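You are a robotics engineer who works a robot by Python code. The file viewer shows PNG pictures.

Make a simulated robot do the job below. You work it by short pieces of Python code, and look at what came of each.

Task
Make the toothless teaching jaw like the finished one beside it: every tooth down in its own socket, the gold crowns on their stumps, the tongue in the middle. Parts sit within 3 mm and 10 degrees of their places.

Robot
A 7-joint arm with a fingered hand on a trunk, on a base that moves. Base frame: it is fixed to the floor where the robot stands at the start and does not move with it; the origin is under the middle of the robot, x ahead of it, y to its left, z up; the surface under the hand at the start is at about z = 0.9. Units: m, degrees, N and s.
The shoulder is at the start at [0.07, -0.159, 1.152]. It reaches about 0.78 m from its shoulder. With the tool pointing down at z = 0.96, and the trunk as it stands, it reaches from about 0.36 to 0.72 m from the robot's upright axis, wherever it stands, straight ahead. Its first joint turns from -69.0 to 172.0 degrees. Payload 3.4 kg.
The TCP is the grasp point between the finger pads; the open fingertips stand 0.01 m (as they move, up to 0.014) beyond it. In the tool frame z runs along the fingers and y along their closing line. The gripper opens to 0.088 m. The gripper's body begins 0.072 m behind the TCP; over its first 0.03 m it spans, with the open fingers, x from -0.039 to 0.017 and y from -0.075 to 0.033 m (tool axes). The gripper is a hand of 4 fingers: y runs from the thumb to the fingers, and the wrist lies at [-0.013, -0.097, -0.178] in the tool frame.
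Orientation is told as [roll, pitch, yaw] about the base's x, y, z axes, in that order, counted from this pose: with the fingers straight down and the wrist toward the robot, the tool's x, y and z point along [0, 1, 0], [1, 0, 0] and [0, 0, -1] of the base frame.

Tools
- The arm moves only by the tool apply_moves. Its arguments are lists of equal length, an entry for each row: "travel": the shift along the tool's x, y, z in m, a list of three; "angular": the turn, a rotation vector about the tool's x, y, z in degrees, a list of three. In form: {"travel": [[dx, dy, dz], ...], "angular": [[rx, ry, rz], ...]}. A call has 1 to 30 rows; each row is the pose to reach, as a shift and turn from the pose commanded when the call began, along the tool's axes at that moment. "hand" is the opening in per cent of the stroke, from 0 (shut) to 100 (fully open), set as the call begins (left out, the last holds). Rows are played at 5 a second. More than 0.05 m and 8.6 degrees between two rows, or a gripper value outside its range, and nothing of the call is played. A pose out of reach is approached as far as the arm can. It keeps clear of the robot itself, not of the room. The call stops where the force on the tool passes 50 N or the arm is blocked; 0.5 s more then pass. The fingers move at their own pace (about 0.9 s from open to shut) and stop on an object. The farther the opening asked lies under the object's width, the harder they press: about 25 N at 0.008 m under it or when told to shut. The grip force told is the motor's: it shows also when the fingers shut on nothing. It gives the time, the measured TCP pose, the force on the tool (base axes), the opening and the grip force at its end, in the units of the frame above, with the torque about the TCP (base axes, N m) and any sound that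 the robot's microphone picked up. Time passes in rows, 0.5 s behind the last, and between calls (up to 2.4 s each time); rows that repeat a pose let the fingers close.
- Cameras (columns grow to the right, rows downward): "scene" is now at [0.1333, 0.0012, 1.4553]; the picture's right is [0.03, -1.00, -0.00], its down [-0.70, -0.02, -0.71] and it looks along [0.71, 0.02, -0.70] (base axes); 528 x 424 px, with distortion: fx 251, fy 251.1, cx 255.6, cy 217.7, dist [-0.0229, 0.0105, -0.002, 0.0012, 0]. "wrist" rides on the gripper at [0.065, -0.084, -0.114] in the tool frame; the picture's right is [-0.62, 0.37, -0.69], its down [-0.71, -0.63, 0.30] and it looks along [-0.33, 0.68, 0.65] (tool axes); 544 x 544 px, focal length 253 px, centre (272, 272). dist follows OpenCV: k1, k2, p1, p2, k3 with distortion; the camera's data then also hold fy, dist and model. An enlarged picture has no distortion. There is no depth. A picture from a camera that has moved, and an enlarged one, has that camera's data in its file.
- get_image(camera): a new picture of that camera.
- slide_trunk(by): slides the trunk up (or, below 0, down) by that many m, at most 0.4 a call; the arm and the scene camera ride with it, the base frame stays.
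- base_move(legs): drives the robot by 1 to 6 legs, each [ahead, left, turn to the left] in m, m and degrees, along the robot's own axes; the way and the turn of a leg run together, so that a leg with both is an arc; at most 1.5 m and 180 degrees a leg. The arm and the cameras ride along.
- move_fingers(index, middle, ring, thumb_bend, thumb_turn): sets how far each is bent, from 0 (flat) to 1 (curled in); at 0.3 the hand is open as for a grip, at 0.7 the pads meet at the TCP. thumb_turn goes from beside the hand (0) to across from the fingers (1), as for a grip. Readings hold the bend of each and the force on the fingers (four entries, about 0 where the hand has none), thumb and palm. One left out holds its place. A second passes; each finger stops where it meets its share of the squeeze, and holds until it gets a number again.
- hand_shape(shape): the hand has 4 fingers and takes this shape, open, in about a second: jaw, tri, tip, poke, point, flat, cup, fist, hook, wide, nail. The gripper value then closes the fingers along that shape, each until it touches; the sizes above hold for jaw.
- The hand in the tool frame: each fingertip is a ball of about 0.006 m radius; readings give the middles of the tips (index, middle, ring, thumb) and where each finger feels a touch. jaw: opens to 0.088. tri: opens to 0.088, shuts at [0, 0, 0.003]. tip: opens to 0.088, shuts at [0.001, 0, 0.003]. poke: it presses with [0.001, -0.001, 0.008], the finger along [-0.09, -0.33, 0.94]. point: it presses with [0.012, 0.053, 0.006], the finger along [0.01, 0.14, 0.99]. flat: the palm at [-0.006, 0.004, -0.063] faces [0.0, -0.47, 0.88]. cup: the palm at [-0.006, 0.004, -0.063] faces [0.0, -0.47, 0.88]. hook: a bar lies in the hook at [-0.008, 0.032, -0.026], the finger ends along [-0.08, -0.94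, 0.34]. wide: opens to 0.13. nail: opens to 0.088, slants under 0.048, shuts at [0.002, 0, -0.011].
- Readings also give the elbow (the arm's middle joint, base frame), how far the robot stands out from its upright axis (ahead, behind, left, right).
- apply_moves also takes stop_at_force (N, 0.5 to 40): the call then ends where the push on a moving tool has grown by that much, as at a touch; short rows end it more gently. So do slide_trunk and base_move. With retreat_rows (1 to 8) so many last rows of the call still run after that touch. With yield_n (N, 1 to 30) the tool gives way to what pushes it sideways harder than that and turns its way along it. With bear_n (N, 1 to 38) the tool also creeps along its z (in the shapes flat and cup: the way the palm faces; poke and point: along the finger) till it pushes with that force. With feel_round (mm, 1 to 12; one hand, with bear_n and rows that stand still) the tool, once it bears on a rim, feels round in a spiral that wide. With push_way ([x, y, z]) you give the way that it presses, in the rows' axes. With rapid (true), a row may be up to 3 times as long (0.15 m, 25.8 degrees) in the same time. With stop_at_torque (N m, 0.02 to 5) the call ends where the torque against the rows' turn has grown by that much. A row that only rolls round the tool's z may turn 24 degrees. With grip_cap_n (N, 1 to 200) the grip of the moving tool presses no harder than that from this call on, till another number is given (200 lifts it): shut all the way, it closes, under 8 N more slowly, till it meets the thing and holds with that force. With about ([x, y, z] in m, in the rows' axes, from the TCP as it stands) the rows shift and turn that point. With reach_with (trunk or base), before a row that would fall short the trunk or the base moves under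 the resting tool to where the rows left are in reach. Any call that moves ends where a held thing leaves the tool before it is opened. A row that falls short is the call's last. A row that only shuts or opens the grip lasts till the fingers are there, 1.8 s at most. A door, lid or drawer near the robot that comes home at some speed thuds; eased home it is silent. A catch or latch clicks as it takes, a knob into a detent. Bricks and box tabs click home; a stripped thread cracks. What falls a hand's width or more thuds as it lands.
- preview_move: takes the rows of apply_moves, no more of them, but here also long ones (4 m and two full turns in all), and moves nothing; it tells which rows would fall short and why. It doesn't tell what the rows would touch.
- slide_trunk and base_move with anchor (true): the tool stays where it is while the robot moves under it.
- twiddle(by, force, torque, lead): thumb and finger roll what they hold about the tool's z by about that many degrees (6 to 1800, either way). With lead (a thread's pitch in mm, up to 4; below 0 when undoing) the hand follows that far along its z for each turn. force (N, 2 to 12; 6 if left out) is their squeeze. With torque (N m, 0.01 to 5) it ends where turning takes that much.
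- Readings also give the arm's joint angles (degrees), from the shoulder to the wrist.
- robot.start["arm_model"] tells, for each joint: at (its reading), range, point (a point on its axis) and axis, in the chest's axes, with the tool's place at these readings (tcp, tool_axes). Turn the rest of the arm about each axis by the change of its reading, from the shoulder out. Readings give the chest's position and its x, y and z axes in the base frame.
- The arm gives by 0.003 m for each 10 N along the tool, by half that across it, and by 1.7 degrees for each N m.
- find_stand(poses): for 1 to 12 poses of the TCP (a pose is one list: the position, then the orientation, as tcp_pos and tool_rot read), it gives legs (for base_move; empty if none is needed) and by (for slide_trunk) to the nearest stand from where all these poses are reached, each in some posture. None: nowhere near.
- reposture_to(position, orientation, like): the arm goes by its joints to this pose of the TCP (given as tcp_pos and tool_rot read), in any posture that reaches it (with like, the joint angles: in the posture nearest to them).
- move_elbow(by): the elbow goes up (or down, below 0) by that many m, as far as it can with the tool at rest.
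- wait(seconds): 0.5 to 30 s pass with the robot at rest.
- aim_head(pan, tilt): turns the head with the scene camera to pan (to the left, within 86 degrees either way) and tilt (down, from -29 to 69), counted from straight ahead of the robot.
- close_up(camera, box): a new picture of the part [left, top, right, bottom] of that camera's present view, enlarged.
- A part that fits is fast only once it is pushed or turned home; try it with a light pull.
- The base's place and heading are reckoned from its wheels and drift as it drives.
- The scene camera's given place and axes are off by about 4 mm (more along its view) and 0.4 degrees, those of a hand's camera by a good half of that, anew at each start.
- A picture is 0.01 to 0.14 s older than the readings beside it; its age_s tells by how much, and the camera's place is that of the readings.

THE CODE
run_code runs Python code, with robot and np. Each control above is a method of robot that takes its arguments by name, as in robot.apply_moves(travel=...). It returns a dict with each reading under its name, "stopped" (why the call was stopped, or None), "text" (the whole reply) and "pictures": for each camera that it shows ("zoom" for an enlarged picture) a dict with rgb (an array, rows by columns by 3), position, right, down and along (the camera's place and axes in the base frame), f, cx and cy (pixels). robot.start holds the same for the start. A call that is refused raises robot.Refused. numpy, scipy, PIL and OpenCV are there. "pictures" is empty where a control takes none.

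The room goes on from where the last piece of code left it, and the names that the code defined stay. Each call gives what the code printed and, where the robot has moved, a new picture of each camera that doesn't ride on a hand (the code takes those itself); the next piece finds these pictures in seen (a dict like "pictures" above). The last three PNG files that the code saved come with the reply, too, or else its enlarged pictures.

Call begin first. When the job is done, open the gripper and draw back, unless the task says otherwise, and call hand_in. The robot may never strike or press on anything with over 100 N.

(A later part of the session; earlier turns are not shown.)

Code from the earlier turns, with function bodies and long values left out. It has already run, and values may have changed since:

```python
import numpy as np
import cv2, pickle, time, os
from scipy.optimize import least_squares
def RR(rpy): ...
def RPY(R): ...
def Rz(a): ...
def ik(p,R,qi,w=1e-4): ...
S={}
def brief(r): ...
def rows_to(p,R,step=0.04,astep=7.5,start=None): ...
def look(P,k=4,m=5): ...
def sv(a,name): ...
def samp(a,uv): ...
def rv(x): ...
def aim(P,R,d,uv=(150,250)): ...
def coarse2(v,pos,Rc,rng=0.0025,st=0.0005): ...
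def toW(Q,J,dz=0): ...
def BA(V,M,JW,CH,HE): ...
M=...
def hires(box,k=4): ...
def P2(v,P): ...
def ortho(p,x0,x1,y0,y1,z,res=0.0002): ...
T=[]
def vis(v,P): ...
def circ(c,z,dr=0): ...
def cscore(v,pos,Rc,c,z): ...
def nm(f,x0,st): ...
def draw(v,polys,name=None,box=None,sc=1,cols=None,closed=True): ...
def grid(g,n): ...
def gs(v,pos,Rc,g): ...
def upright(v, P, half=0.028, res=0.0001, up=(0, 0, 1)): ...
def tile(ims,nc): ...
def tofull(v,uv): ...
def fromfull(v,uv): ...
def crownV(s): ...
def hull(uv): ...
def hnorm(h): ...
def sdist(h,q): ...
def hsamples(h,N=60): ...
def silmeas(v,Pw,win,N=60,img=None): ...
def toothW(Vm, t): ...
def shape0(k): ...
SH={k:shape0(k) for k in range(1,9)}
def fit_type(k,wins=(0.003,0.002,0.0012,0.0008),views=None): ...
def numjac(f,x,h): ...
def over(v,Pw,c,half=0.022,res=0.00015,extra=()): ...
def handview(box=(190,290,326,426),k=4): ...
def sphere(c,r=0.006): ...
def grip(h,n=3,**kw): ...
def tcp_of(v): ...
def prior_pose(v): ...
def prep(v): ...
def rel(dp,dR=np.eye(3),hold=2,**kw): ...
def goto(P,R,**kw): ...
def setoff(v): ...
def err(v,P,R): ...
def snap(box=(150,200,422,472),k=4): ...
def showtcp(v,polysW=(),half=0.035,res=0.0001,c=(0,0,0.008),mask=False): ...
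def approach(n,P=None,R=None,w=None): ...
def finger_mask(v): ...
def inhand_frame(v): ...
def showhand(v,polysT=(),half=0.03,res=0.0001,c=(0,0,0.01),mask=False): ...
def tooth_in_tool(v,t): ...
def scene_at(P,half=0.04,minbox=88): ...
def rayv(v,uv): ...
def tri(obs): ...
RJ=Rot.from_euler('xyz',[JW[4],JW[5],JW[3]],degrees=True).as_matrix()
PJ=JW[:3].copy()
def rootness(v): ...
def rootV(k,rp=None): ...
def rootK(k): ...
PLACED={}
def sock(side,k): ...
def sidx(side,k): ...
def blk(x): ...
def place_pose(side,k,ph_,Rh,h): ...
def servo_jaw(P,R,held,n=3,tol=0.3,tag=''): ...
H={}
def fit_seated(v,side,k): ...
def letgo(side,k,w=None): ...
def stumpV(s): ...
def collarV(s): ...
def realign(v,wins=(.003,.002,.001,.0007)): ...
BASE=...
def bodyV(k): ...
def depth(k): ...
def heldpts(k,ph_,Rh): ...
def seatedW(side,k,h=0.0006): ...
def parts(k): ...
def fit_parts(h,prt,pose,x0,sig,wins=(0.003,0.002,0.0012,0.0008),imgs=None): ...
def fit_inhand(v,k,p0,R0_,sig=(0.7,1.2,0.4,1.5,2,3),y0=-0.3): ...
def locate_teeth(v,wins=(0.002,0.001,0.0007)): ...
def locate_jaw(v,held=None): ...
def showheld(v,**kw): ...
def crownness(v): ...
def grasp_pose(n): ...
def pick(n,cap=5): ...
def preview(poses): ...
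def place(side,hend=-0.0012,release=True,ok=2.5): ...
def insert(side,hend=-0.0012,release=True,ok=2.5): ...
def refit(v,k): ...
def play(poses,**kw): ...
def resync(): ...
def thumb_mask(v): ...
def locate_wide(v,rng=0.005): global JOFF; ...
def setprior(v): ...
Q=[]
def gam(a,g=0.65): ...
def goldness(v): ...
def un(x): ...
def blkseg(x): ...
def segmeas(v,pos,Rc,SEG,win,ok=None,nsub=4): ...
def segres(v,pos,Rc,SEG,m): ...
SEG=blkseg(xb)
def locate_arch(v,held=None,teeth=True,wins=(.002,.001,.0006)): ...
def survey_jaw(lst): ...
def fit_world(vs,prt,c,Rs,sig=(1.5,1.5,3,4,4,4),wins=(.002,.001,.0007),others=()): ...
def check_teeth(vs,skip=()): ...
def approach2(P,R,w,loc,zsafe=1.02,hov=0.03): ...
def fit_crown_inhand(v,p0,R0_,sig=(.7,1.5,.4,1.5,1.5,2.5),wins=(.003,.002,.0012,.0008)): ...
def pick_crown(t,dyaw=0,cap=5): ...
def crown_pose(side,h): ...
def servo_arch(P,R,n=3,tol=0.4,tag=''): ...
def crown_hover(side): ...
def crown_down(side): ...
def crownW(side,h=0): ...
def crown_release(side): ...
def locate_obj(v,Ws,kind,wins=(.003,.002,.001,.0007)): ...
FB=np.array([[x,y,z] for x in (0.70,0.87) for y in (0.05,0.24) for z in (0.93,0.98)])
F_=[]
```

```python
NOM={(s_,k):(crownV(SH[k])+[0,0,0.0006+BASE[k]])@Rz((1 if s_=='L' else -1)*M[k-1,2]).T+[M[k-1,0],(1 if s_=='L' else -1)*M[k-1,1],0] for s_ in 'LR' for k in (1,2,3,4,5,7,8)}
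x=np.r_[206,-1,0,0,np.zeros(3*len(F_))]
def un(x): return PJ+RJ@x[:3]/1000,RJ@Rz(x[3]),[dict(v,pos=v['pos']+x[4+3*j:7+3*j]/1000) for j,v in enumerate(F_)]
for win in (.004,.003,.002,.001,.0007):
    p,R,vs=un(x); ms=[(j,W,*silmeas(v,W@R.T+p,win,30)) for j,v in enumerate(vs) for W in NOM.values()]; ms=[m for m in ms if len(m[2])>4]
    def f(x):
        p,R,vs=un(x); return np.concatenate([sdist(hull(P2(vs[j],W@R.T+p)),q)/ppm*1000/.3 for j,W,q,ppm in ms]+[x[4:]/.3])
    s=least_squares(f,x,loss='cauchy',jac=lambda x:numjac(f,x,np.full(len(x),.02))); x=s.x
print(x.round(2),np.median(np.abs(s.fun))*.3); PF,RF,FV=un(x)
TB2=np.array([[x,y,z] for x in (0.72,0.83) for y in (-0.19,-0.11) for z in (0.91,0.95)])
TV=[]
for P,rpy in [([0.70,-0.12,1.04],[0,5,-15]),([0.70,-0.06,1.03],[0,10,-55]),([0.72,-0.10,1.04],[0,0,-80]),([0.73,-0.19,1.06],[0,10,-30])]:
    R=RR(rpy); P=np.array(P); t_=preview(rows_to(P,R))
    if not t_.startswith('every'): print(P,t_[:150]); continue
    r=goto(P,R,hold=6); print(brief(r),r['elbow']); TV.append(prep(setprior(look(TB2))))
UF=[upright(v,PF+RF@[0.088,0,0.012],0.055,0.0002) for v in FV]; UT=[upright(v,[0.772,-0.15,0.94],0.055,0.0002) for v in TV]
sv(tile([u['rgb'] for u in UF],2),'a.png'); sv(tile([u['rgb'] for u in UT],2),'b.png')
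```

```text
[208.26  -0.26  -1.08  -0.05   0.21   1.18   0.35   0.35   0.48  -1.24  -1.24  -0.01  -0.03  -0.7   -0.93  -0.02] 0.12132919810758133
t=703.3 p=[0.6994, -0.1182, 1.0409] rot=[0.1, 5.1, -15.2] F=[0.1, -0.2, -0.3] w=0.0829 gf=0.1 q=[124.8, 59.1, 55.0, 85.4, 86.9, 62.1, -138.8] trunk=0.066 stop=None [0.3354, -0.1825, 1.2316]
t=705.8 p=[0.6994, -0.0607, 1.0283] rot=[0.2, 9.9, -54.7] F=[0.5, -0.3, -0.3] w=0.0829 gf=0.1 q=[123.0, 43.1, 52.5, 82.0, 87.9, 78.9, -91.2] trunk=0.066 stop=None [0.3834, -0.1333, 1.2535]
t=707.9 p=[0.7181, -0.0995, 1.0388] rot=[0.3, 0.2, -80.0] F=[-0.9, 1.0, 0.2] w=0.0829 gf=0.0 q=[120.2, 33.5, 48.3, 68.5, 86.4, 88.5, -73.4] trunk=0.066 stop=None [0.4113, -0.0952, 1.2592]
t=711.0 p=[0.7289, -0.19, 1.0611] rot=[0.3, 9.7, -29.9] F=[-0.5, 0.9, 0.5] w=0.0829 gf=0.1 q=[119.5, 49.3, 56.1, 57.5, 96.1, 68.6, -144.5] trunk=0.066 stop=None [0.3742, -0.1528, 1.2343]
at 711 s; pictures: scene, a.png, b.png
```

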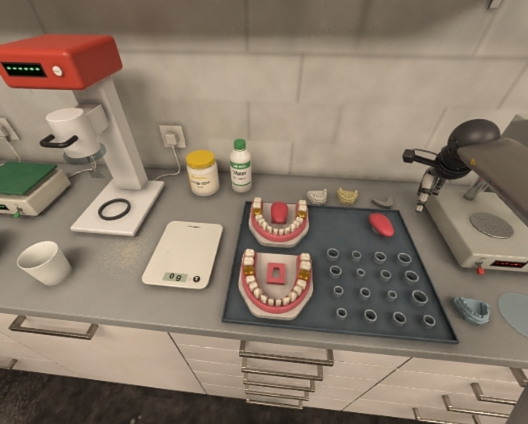

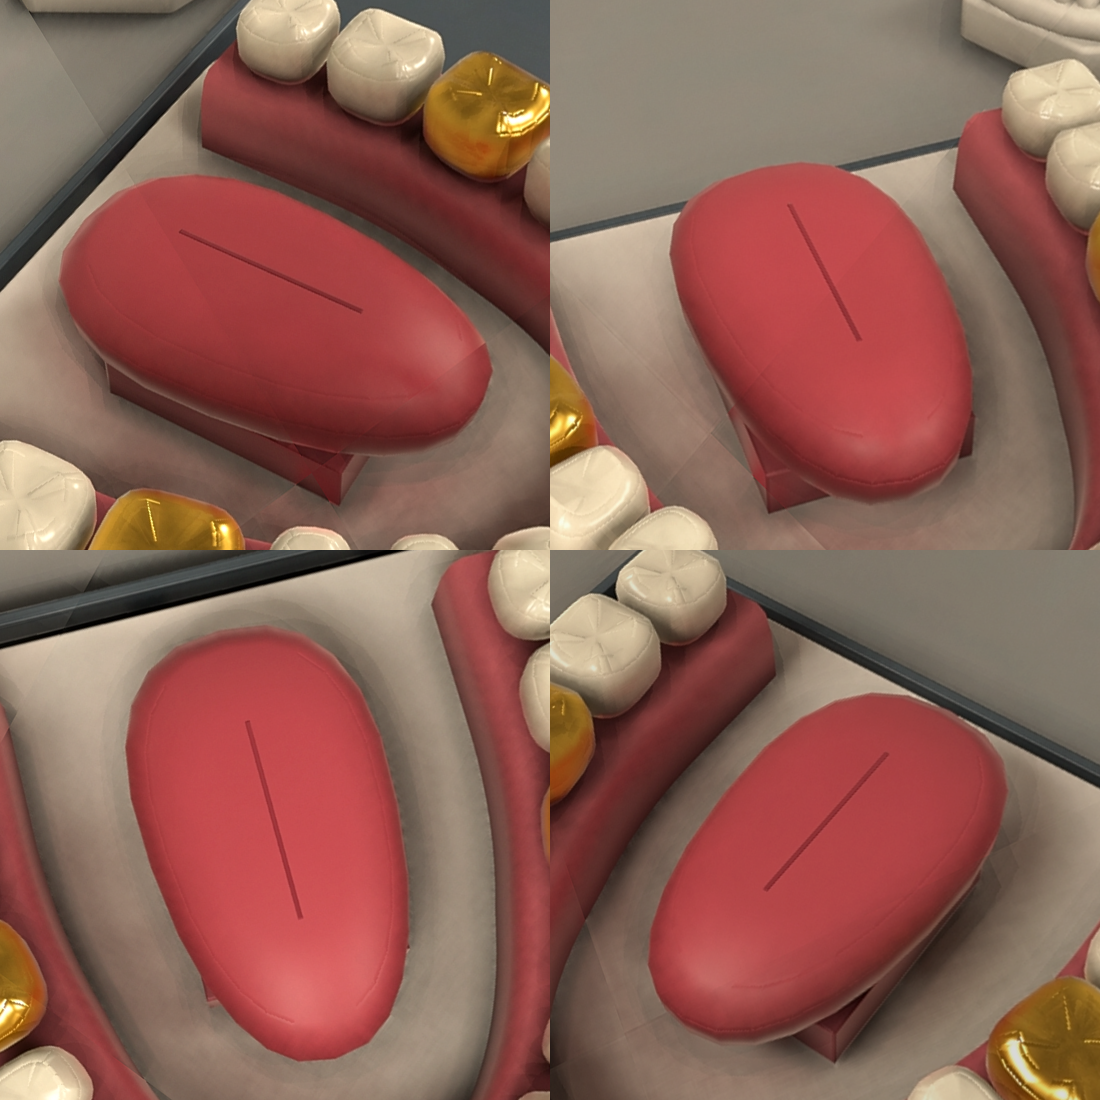

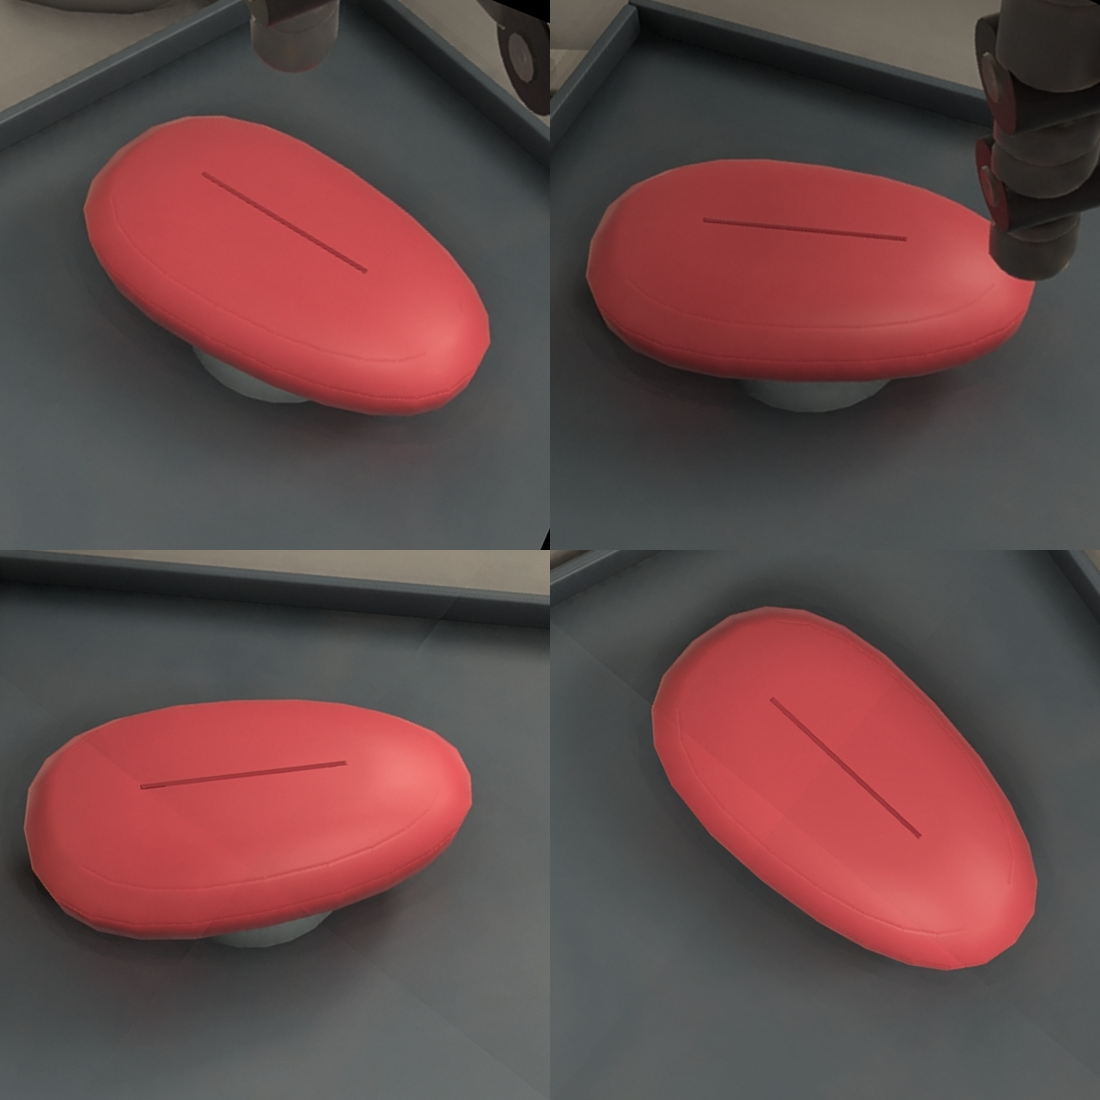

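```python
gF=[((180,232),(361,311)),((240,205),(309,340)),((248,171),(300,368)),((337,203),(215,340))]
gT=[((203,174),(366,271)),((153,220),(357,239)),((141,237),(346,213)),((221,149),(370,286))]
EF=np.array([tri([(u,np.array(g[i])+.5) for u,g in zip(UF,gF)]) for i in range(2)]); ET=np.array([tri([(u,np.array(g[i])+.5) for u,g in zip(UT,gT)]) for i in range(2)])
EJ=(EF-PF)@RF; print('finished, jaw frame mm',EJ*1000,np.linalg.norm(EF[0]-EF[1])); print('loose',ET,np.linalg.norm(ET[0]-ET[1]),np.degrees(np.arctan2(*(ET[0]-ET[1])[[1,0]])))
print([np.round(P2(u,ET)-np.array(g)-.5,1).tolist() for u,g in zip(UT,gT)])
def tongueness(v):
    a=cv2.GaussianBlur(np.asarray(v['rgb']).astype(np.float32),(0,0),0.7); R_,G_=a[...,0],a[...,1]
    sg=lambda x:1/(1+np.exp(-np.clip(x,-30,30)))
    return (sg((R_-G_-22)/3)*sg((0.66-G_/(R_+1))/0.03)).astype(np.float32)
FT=np.array([0,.12,.3,.5,.7,.88,1.]); ph3=np.linspace(0,2*np.pi,40,endpoint=False)
def tongueV(s):  # frame: origin groove centre (top), x to the rear
    Hh,n,t=s[:3]; xc,a,b=s[3:].reshape(3,-1); cx=np.sign(np.cos(ph3))*np.abs(np.cos(ph3))**(2/n); cy=np.sign(np.sin(ph3))*np.abs(np.sin(ph3))**(2/n)
    X=xc[:,None]+a[:,None]*cx; Y=b[:,None]*cy*(1+t*cx); Z=(FT[:,None]-1)*Hh+0*X
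    return np.stack([X,Y,Z],-1).reshape(-1,3)/1000
pr=np.array([.8,.92,1,1,.92,.75,.5]); sT0=np.r_[20,2.5,.15,np.full(7,-4),44*pr,25*pr]
yawT=np.degrees(np.arctan2(*(ET[0]-ET[1])[[1,0]])); tT=np.r_[ET.mean(0),yawT]
TVV=TV+[Q[0],Q[3],T[5]]
for v in TVV: v['tn']=tongueness(v)
x=np.r_[sT0,np.zeros(3*len(TVV))]; xs=np.ones(len(x)); xs[2]=.1; lo=np.full(len(x),-np.inf); hi=-lo; lo[1]=1.8; hi[1]=6
for win in (.005,.003,.0015,.001):
    vs=[dict(v,pos=v['pos']+x[24+3*j:27+3*j]/1000) for j,v in enumerate(TVV)]; ms=[silmeas(v,toothW(tongueV(x[:24]),tT),win,80,img=v['tn']) for v in vs]
    def f(x):
        W=toothW(tongueV(x[:24]),tT); pr=x[3:24].reshape(3,-1); sl=np.diff(pr,axis=1)/np.diff(FT*x[0])
        return np.concatenate([sdist(hull(P2(dict(v,pos=v['pos']+x[24+3*j:27+3*j]/1000),W)),q)/ppm*1000/.25 for j,(v,(q,ppm)) in enumerate(zip(TVV,ms)) if len(q)]+[np.diff(sl,axis=1).ravel()/1.0,(x[:24]-sT0)/np.r_[2,1,.2,np.full(21,3)],x[24:]/.4])
    s=least_squares(f,x,loss='soft_l1',max_nfev=20,x_scale=xs,bounds=(lo,hi),jac=lambda x:numjac(f,x,xs*.01)); x=s.x
ST=x[:24]; print(ST[:3],ST[3:].reshape(3,-1).round(1),x[24:].round(1),np.median(np.abs(s.fun))*.25,sep='\n'); VT=tongueV(ST)
sv(tile([over(v,toothW(VT,tT),tT[:3]-[0,0,.012],0.055,0.00025) for v in vs]+[over(FV[0],(VT+EJ.mean(0))@RF.T+PF,PF+RF@[.088,0,.012],0.055,0.00025)],4),'a.png')
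```

```text
finished, jaw frame mm [[110.4133  -0.1053  12.1828]
 [ 68.3086  -0.0162  12.4354]] 0.04210552123722647
loose [[ 0.7996 -0.1554  0.9426]
 [ 0.7585 -0.1631  0.9426]] 0.04179690675309506 10.638305771264005
[[[3.0, 0.4], [3.2, 1.1]], [[1.2, -4.1], [0.7, -4.4]], [[-2.6, 3.6], [-2.8, 2.8]], [[-1.9, 1.4], [-2.0, 2.0]]]
[20.      2.3972  0.1572]
[[-0.  -1.1 -1.3 -1.2 -1.2 -2.3 -3.4]
 [42.7 45.4 46.2 46.8 42.7 37.6 31.4]
 [23.1 25.4 26.2 26.6 24.2 20.3 15.8]]
[-0.4 -0.6 -0.3 -0.1 -0.5  0.6  0.3  0.2 -0.9 -0.2  0.5 -0.   0.1 -0.1  0.1  0.6 -0.3  1.5 -0.6 -0.1  0.1]
0.08140475731044396
at 711 s; pictures: a.png
```

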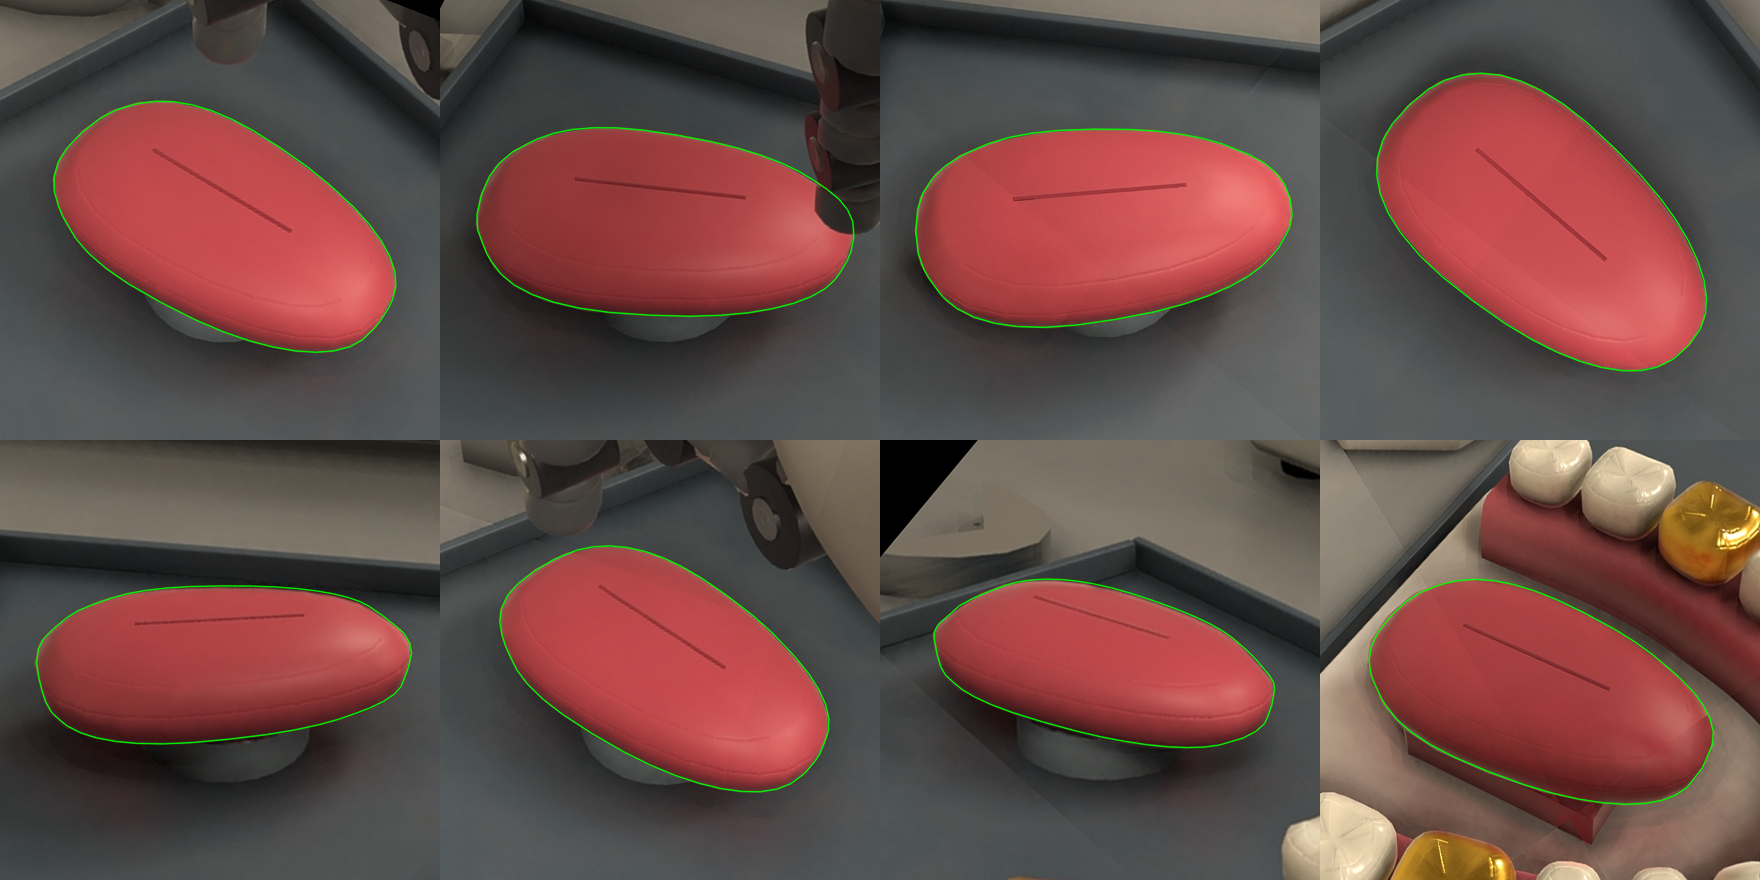

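```python
GT=np.array([0.003,0,-0.0115])
def tongue_grasp(t,lean=0):
    R=RR([0,0,t[3]-90])@rv(np.radians([0,lean,0])); return t[:3]+Rz(t[3])@GT-R@np.array([0.0003,-0.0009,0.0025]),R
for lean in (0,8,15,-15):
    P,R=tongue_grasp(tT,lean); print(lean,P,R[:,2])
    for dz in (0,.1):
        q,e=ik(P+[0,0,dz]-np.array(S['r']['chest position']),R,np.array([115,30,48,60,90,88,-73.])); print('   ',q.round(),round(e,4))
    print(preview([(np.r_[P[:2],1.03],R),(P,R)])[:160])
```

```text
0 [ 0.7819 -0.1596  0.9336] [ 0.  0. -1.]
    [ 91.  19.  59.  18.  83.  75. -96.] 0.0001
    [ 100.   16.   54.   12.   89.   82. -105.] 0.0006
every row is in reach
fingertips at the last pose, as now bent (base frame): [[0.791, -0.208, 0.931], [0.774, -0.159, 0.973], [0.76, -0.158, 0.98], [0.772, -0.1
8 [ 0.7815 -0.1597  0.9335] [ 0.1368  0.0257 -0.9903]
    [101.  30.  48.  44.  84.  67. -78.] 0.0
    [112.  29.  46.  44.  89.  75. -85.] 0.0
every row is in reach
fingertips at the last pose, as now bent (base frame): [[0.791, -0.208, 0.93], [0.768, -0.16, 0.971], [0.753, -0.159, 0.976], [0.772, -0.1
15 [ 0.7813 -0.1597  0.9334] [ 0.2544  0.0478 -0.9659]
    [104.  35.  46.  56.  79.  62. -67.] 0.0
    [115.  35.  46.  56.  84.  70. -75.] 0.0
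every row is in reach
fingertips at the last pose, as now bent (base frame): [[0.79, -0.208, 0.93], [0.764, -0.161, 0.969], [0.748, -0.16, 0.972], [0.772, -0.11
-15 [ 0.7825 -0.1595  0.9336] [-0.2544 -0.0478 -0.9659]
    [  90.   14.   48.   11.   91.   80. -105.] 0.0305
    [  99.   14.   49.   11.   90.   87. -112.] 0.0312
would fall short: row 1, 2 (row 1: the arm is stretched; short by 0.023 m and 18.0 degrees; no clear posture reaches the last pose from here; it does with the b
at 711 s; pictures: scene
```

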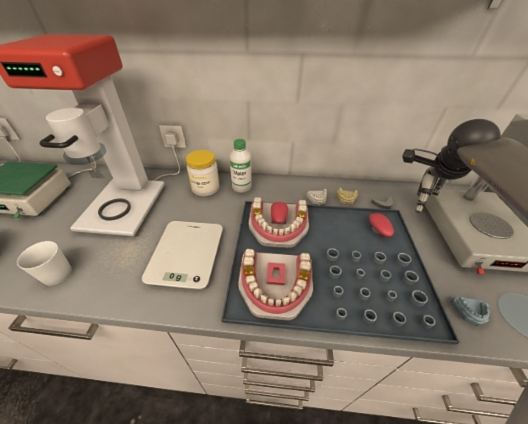

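```python
P,R=tongue_grasp(tT,6)
r=goto([0.72,-0.14,1.06],RR([0,5,-55]),hold=0)
v0=approach2(P,R,0.055,lambda v:locate_obj(v,[toothW(VT,tT)],tongueness),zsafe=1.03,hov=0.035)
pt,Rt=tooth_in_tool(v0,tT)
r=grip(0,7,grip_cap_n=9); print('grip',r['grip_width'],r['finger forces'],r.get('touch'))
v1=snap()
r=rel(np.array([0,0,0.03]),step=0.004,hold=4); print(brief(r),r['mean force'] if 'mean force' in r else '',r['finger forces'])
v2=snap()
GR=np.array([[.021,0,0],[-.021,0,0]])
def showtong(v,p,R):
    u=upright(inhand_frame(v),(0,0,0.0),0.055,0.00018,up=(0,0,-1)); return draw(u,[hull(P2(u,VT@R.T+p)),P2(u,GR@R.T+p)])
sv(tile([showtong(x,pt,Rt) for x in (v0,v1,v2)],3),'a.png')
```

```text
hover n=41 e=0.11 d=[0.06 0.35 0.18] [ 0.6479  0.8437 -0.901 ] [0.0017 0.1073 0.1603]
at n=26 e=0.09 d=[ 0.87 -0.44  0.24] [-0.7811 -0.0136  0.3946] [ 0.1002 -0.1628 -0.2612]
at n=28 e=0.10 d=[0.81 0.26 0.07] [0.265  0.0284 0.0359] [ 0.1288 -0.1968  0.2769]
t=719.1 p=[0.7809, -0.1592, 0.9331] rot=[6.1, 0.0, -79.1] F=[0.4, -0.2, 0.1] w=0.0687 gf=0.1 q=[100.1, 28.3, 48.0, 42.0, 85.5, 68.5, -80.4] trunk=0.066 stop=None
grip 0.0446 [8.7, 0.1, 0.0, 0.1, 8.4, 0.0] [[0.0002, 0.0237, 0.0032], None, None, [0.0019, -0.0265, 0.0026]]
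t=724.2 p=[0.7803, -0.1595, 0.964] rot=[6.1, 0.1, -79.1] F=[0.4, 0.1, -0.3] w=0.0442 gf=8.7 q=[103.9, 29.2, 48.2, 43.7, 85.7, 71.2, -81.8] trunk=0.066 stop=None [-0.2, 0.04, -0.81] [8.6, 0.1, 0.1, 0.0, 8.5, 0.0]
at 724 s; pictures: scene, a.png
```

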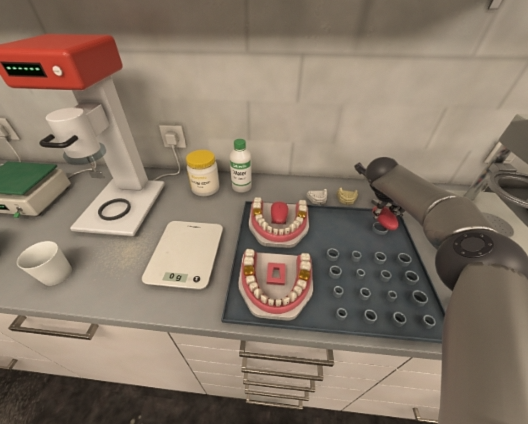

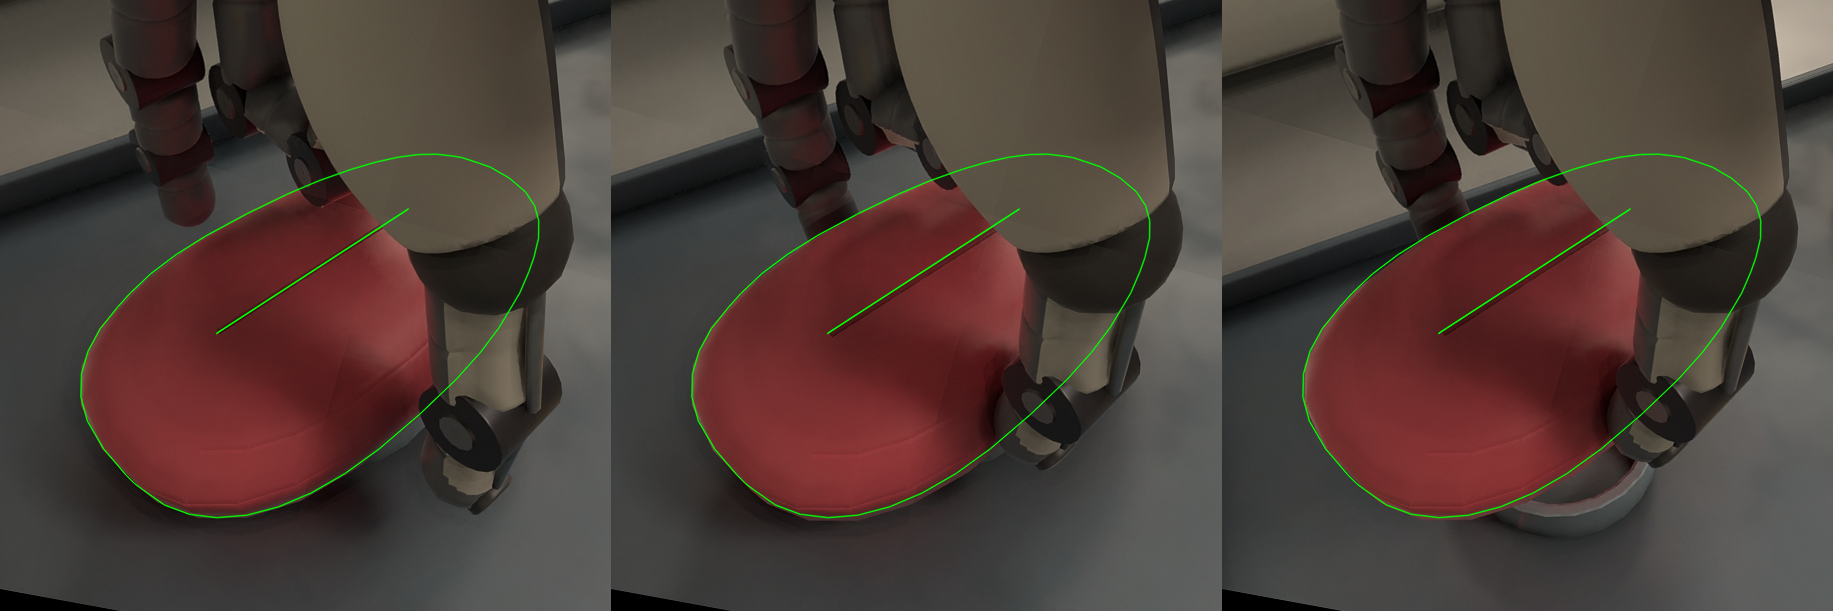

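```python
def groove_meas(h,p,R,win):
    img=cv2.GaussianBlur(np.log(h['rgb'][...,0].astype(np.float32)+10),(0,0),1.5); ppm=h['f']/np.linalg.norm(p-h['pos']); out=[]
    for t_ in np.linspace(.017,-.017,10):
        u=P2(h,np.c_[np.linspace(t_-.0015,t_+.0015,9),np.zeros((9,2))]@R.T+p); d=u[-1]-u[0]; n=np.array([-d[1],d[0]])/np.linalg.norm(d)
        ss=np.arange(-win*ppm-8,win*ppm+8,.5); uv=u[None]+ss[:,None,None]*n
        if samp(h['ok'],uv).min()<.99: continue
        pr=samp(img,uv).mean(1); k=14; g=(pr[:-2*k]+pr[2*k:])/2-pr[k:-k]; i=g.argmax()
        if g[i]>0.04: out.append(u.mean(0)+ss[k+i]*n)
    return np.array(out).reshape(-1,2)
def fit_tongue(v,p0,R0_,sig=(.5,1.5,.4,1.5,1.5,2),wins=(.003,.0015,.001)):
    vv=dict(v); vv.pop('cn',None); crownness(vv); h=inhand_frame(vv); h['ok']=thumb_mask(vv)
    cv2.fillPoly(h['ok'],[hull(P2(h,np.concatenate([sphere((-0.003,-0.034,-.045),.014),sphere((-0.003,-0.028,-.07),.022)]))).astype(np.int32)],0)
    tn=tongueness(vv); c=np.array([0,0,.002]); x=np.zeros(6); sig=np.array(sig,float)
    def pose(x):
        dR=rv(np.radians(x[3:])); return c+dR@(p0-c)+x[:3]/1000,dR@R0_
    for win in wins:
        p,R=pose(x); q,ppm=silmeas(h,VT@R.T+p,win,100,img=tn); g=groove_meas(h,p,R,win)
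        def f(x):
            p,R=pose(x); A,B=P2(h,GR@R.T+p); d=(B-A)/np.linalg.norm(B-A); o=np.r_[sdist(hull(P2(h,VT@R.T+p)),q)/ppm*1000/.5,((g-A)[:,0]*d[1]-(g-A)[:,1]*d[0])/ppm*1000/.25]
            return np.r_[o/(1+o*o)**.3,x/sig]
        s=least_squares(f,x,jac=lambda x:numjac(f,x,np.full(6,.02))); x=s.x
    print('tongue',x.round(2),'sd',np.sqrt(np.diag(np.linalg.inv(s.jac.T@s.jac))).round(2),len(q),len(g),np.mean(np.abs(s.fun[:-6])).round(2)); return pose(x)
TSN=(100,200,372,472)
fit_tongue(v0,pt,Rt)
r=goto([*S['p'][:2],1.03],S['R'],step=.015,hold=0)
r=goto([0.70,-0.03,1.03],RR([6,0,-88]),step=.02,astep=4,hold=3); print(brief(r),r['finger forces'])
v2=snap(TSN); p,R=fit_tongue(v2,pt,Rt); H.update(k=10,p=p,R=R,held=VT@R.T+p,v2=v2)
sv(showtong(v2,p,R),'a.png')
z=scene_at(S['p'],0.06); sv(cv2.resize(z['rgb'],None,fx=2,fy=2,interpolation=cv2.INTER_CUBIC),'b.png')
```

```text
tongue [-0.01  0.14  0.19 -0.07 -0.31  0.14] sd [0.12 0.27 0.34 0.42 0.9  0.86] 50 8 0.25
t=728.0 p=[0.6994, -0.0308, 1.0303] rot=[5.7, -0.4, -87.8] F=[0.6, -0.1, -1.1] w=0.0441 gf=8.7 q=[121.8, 29.3, 48.9, 78.6, 89.0, 92.2, -51.6] trunk=0.066 stop=None [8.6, 0.0, 0.1, 0.0, 8.4, 0.0]
tongue [-0.02 -0.76 -0.14 -1.44  0.53 -0.47] sd [0.12 0.27 0.34 0.42 0.87 0.78] 57 8 0.24
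at 728 s; pictures: scene, a.png, b.png
```

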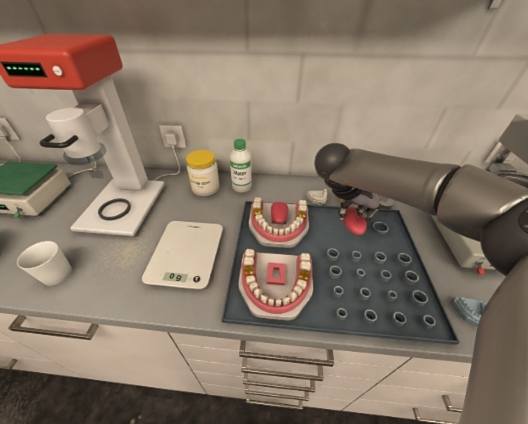

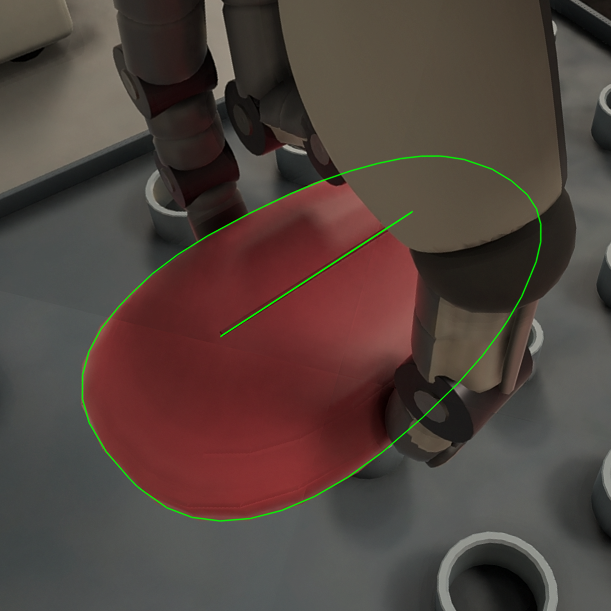

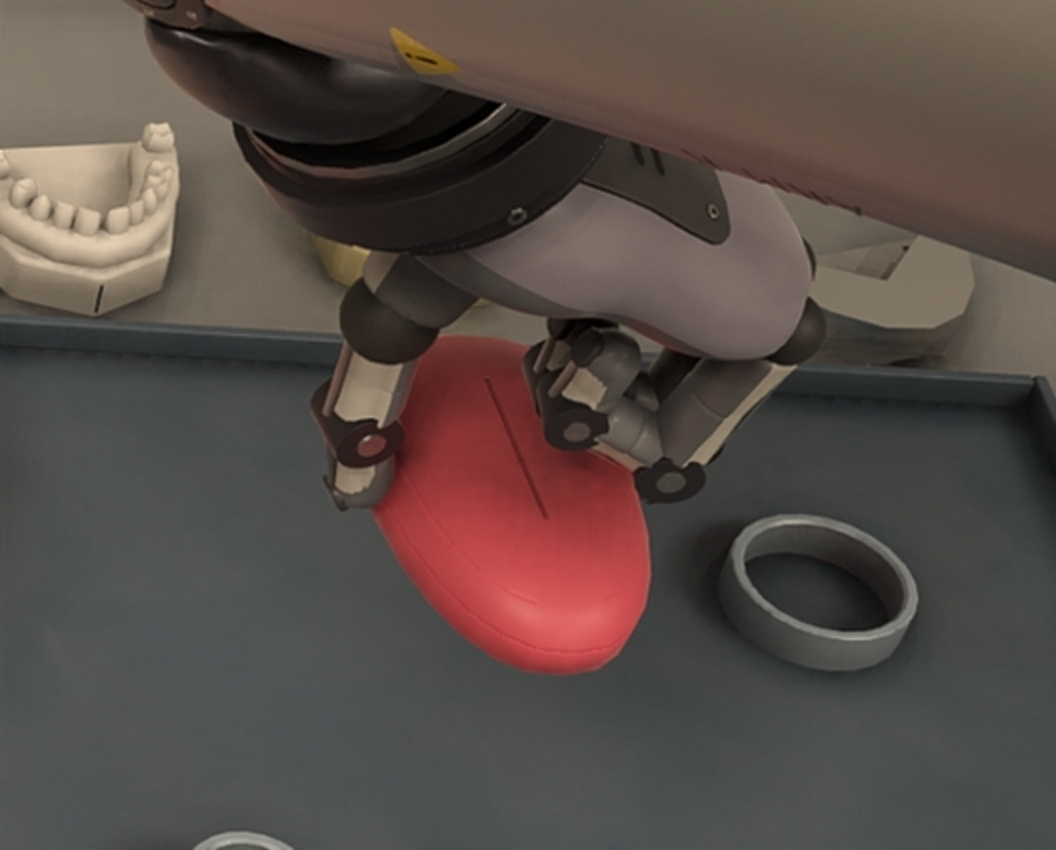

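```python
TG=np.array([0.0893,0,0.0123])
def tongue_pose(h):
    R=RJ@H['R'].T; return PJ+RJ@(TG+[0,0,h])-R@H['p'],R
P,R=tongue_pose(0.05); print(P,RPY(R)); print(preview(rows_to(np.r_[P[:2],1.03],R)+[tongue_pose(0)])[:60])
r=goto([P[0],P[1],1.03],R,step=.02,astep=4,hold=0); r=goto(P,R,step=.012,hold=3); print(brief(r))
v=servo_arch(P,R,n=1,tag='h50'); va=v
P,R=tongue_pose(0.016)
r=goto(P,R,step=.005,hold=2,stop_at_force=3); print(brief(r),r['finger forces'])
if not r['stopped']:
    v=servo_arch(P,R,n=3,tag='h16',tol=.4)
p,R_=fit_tongue(v,H['p'],H['R'],sig=(.4,.5,.3,.7,1,1),wins=(.001,.0007))
ims=[]
for x in (va,v):
    pp,Rr=tcp_of(x); u=upright(x,pp+[0,0,-.01],0.075,0.0002); ims.append(draw(u,[hull(P2(u,H['held']@Rr.T+pp)),P2(u,SEG[:4,0]),P2(u,SEG[4:,0])]+[hull(P2(u,w)) for w in PLACED.values()]))
sv(gam(tile(ims,2),.8),'a.png')
```

```text
[0.6048 0.1592 0.9988] [  5.6892   1.2201 -94.5403]
every row is in reach
fingertips at the last pose, as now be
t=732.1 p=[0.6035, 0.161, 0.9998] rot=[5.5, 1.1, -94.2] F=[0.9, 0.1, -0.2] w=0.044 gf=9.0 q=[121.0, 9.1, 56.1, 89.4, 107.0, 98.2, -17.9] trunk=0.066 stop=None
h50 n=6+156 e=0.07mm d=[ 0.9   0.38 -0.51] [-0.24  1.06  0.57] [-0.08  0.3   0.32]
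t=734.5 p=[0.6037, 0.1589, 0.9632] rot=[5.7, 1.2, -94.7] F=[1.1, -0.1, -0.5] w=0.044 gf=8.5 q=[117.5, 8.4, 54.0, 89.8, 104.8, 94.8, -15.2] trunk=0.066 stop=None [8.6, 0.1, 0.0, 0.1, 8.2, 0.0]
h16 n=1+147 e=0.10mm d=[ 1.09 -0.05 -0.36] [ 0.75 -0.9  -0.35] [-0.09  0.   -0.16]
h16 n=1+146 e=0.09mm d=[ 1.09 -0.05 -0.34] [ 0.6  -0.5  -0.24] [-0.09  0.   -0.18]
h16 n=1+147 e=0.08mm d=[ 0.51  0.29 -0.09] [-0.67  0.28 -0.99] [-0.03 -0.02 -0.18]
tongue [ 0.09  0.25  0.24 -0.61  0.54  1.27] sd [0.12 0.21 0.26 0.56 0.75 0.63] 35 8 0.37
at 736 s; pictures: scene, a.png
```

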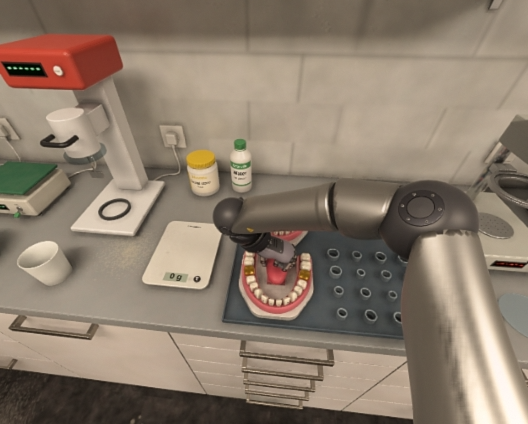

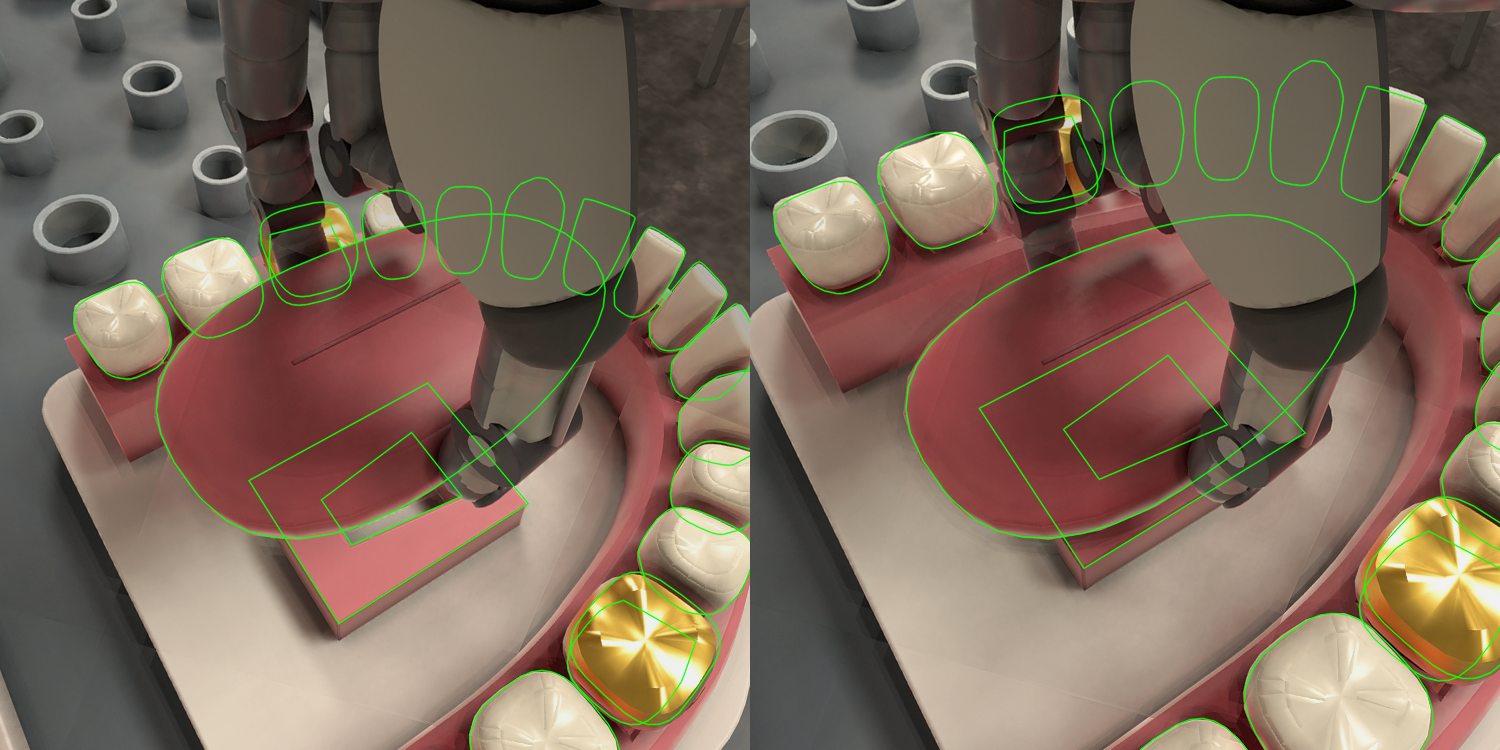

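```python
P,R=tongue_pose(0.007)
r=goto(P,R,step=.0012,hold=2,stop_at_force=3); print(brief(r),r['finger forces'])
v=servo_arch(P,R,n=1,tag='h7')
if not r['stopped']:
    P,R=tongue_pose(-0.002)
    r=goto(P,R,step=.0012,hold=2,stop_at_force=3); print(brief(r),r['finger forces'])
P,R=tongue_pose(0); v=servo_arch(P,R,n=1,tag='end')
fit_tongue(v,H['p'],H['R'],sig=(.6,1,.6,1.5,2,2),wins=(.002,.001))
sv(gam(showtong(v,H['p'],H['R']),.8),'a.png')
```

```text
t=738.3 p=[0.6041, 0.1585, 0.9563] rot=[5.6, 1.2, -94.2] F=[0.0, 0.7, -1.6] w=0.044 gf=8.9 q=[116.8, 8.1, 53.6, 90.0, 104.2, 94.1, -15.0] trunk=0.066 stop=None [8.6, 0.1, 0.0, 0.0, 8.3, 0.0]
h7 n=0+145 e=0.00mm d=[ 1.14 -0.16  0.3 ] [0.07 0.04 1.28] [-0.02 -0.05  0.3 ]
t=740.7 p=[0.6047, 0.1586, 0.9486] rot=[5.6, 1.2, -94.7] F=[1.5, 0.9, 0.5] w=0.044 gf=8.5 q=[115.9, 7.9, 53.2, 89.8, 103.9, 93.4, -14.2] trunk=0.066 stop=stopped in row 9: the force on the tool changed by as much as was asked; the commanded pose now lies on the row's line, as far along as the tool got [8.3, 0.1, 0.0, 0.0, 8.8, 0.0]
end n=0+150 e=0.00mm d=[ 0.97 -0.   -0.34] [ 0.17 -0.29  0.21] [ 0.05  0.01 -0.21]
tongue [ 0.2   0.56  0.97 -0.66 -0.03  1.26] sd [0.13 0.33 0.43 0.65 1.07 0.9 ] 48 8 0.35
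at 741 s; pictures: scene, a.png
```

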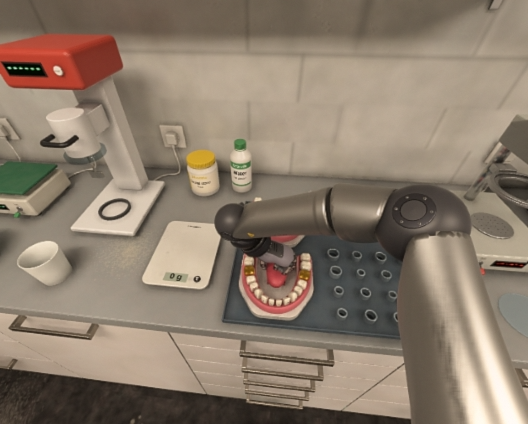

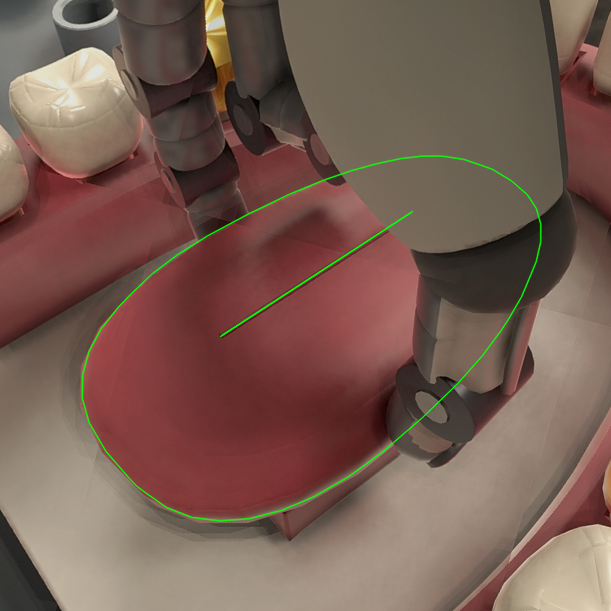

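```python
r=grip(69,5); print(brief(r),r['finger forces'],r['fingertips'])
r=rel(np.array([0,0,0.045]),step=.005,hold=1,stop_at_force=4); print(brief(r))
assert not r['stopped']
r=goto([*S['p'][:2],1.06],S['R'],hold=0); r=grip(100,3)
PLACED[('T',0)]=(VT+TG)@RJ.T+PJ
JOFF=np.array([0,0,-0.0002])
W4=survey_jaw([([0,10,-95],0.25),([-20,15,-40],0.26),([0,0,-20],0.25),([0,25,0],0.25),([20,5,0],0.27),([10,-10,0],0.27)])
check_teeth(W4,skip=(6,))
u=upright(W4[3],[0.58,0.165,0.95],0.095,0.00016,up=(1,0,0.5)); draw(u,[hull(P2(u,w)) for kk,w in PLACED.items() if kk[1]!=6]+[P2(u,(GR+TG)@RJ.T+PJ)],'a.png')
```

```text
t=742.6 p=[0.6044, 0.1584, 0.9486] rot=[5.6, 1.2, -94.7] F=[0.3, -0.2, -0.5] w=0.0611 gf=0.0 q=[115.9, 7.9, 53.2, 89.8, 103.9, 93.4, -14.2] trunk=0.066 stop=None [0.1, 0.0, 0.0, 0.0, 0.0, 0.0] [[0.0, 0.0361, 0.0031], [-0.0073, -0.0031, -0.0399], [-0.021, -0.0062, -0.0473], [-0.0009, -0.0372, 0.0019]]
t=745.1 p=[0.6031, 0.16, 0.9936] rot=[5.6, 1.2, -94.8] F=[-0.2, 0.2, -0.6] w=0.0611 gf=0.1 q=[120.6, 9.3, 55.7, 90.0, 106.7, 97.5, -16.8] trunk=0.066 stop=None
t=753.7 p=[0.5133, 0.1919, 1.0522] rot=[-0.1, 10.2, -94.8] F=[0.1, 0.9 n=0+263 e=0.00mm d=[-0.12  0.01 -0.14]
t=758.7 p=[0.5551, 0.1493, 1.0814] rot=[-20.0, 15.3, -39.6] F=[-0.3, 0 n=0+294 e=0.00mm d=[-0.55 -0.65  0.11]
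t=762.9 p=[0.5203, 0.1103, 1.048] rot=[0.1, 0.1, -20.0] F=[0.0, 0.3, 0 n=0+294 e=0.00mm d=[-0.14 -0.52 -1.14]
t=766.3 p=[0.5899, 0.0918, 1.0528] rot=[0.3, 25.1, 0.1] F=[0.7, -0.1,  n=0+271 e=0.00mm d=[-0.82 -0.21 -0.14]
t=770.2 p=[0.5413, 0.0543, 1.0363] rot=[20.1, 5.0, 0.1] F=[0.5, -0.7,  n=0+259 e=0.00mm d=[ 0.29  0.27 -0.8 ]
skip [10, -10, 0] would fall short: row 3 (row 3: joint 4 at its end (1 is at the shoulder); short by 0.011 m and 6.0 degrees; the last po
R 1 mm [0.3 0.  0.4] deg [-1.  -0.6  2.7] 146 0.1
R 2 mm [-0.1 -0.1  0.6] deg [ 0.2 -0.3 -0.2] 142 0.08
R 3 mm [-0.3  0.2  0.4] deg [-0.2  0.6 -1.1] 151 0.07
R 4 mm [-0.6 -0.2  0.8] deg [-0.8  1.7  1. ] 172 0.07
R 5 mm [-1.  -1.6  0.8] deg [-6.6  4.   0.9] 188 0.15
R 7 mm [-0.1 -0.6  0.5] deg [-2.2  1.3 -1.4] 198 0.15
R 8 mm [-0.6 -0.6  0.3] deg [-3.5  1.5  0.6] 195 0.15
L 1 mm [0.2 0.4 0.6] deg [ 0.4 -0.8 -0.6] 150 0.09
L 2 mm [-0.   0.2  0.4] deg [ 0.3 -0.3 -0.3] 144 0.13
L 3 mm [0.2 0.2 0.3] deg [ 0.3 -0.3 -0.1] 143 0.13
L 4 mm [-0.3  0.1  0.7] deg [-1.1  0.5 -0.6] 151 0.1
L 5 mm [0.1 0.1 0.6] deg [ 0.8 -0.2 -1.5] 203 0.17
L 7 mm [0.2 0.4 0.2] deg [ 2.2 -0.  -1.2] 193 0.13
L 8 mm [-0.3  0.9  0.1] deg [ 6.9  1.1 -1.1] 157 0.19
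at 771 s; pictures: scene, a.png
```

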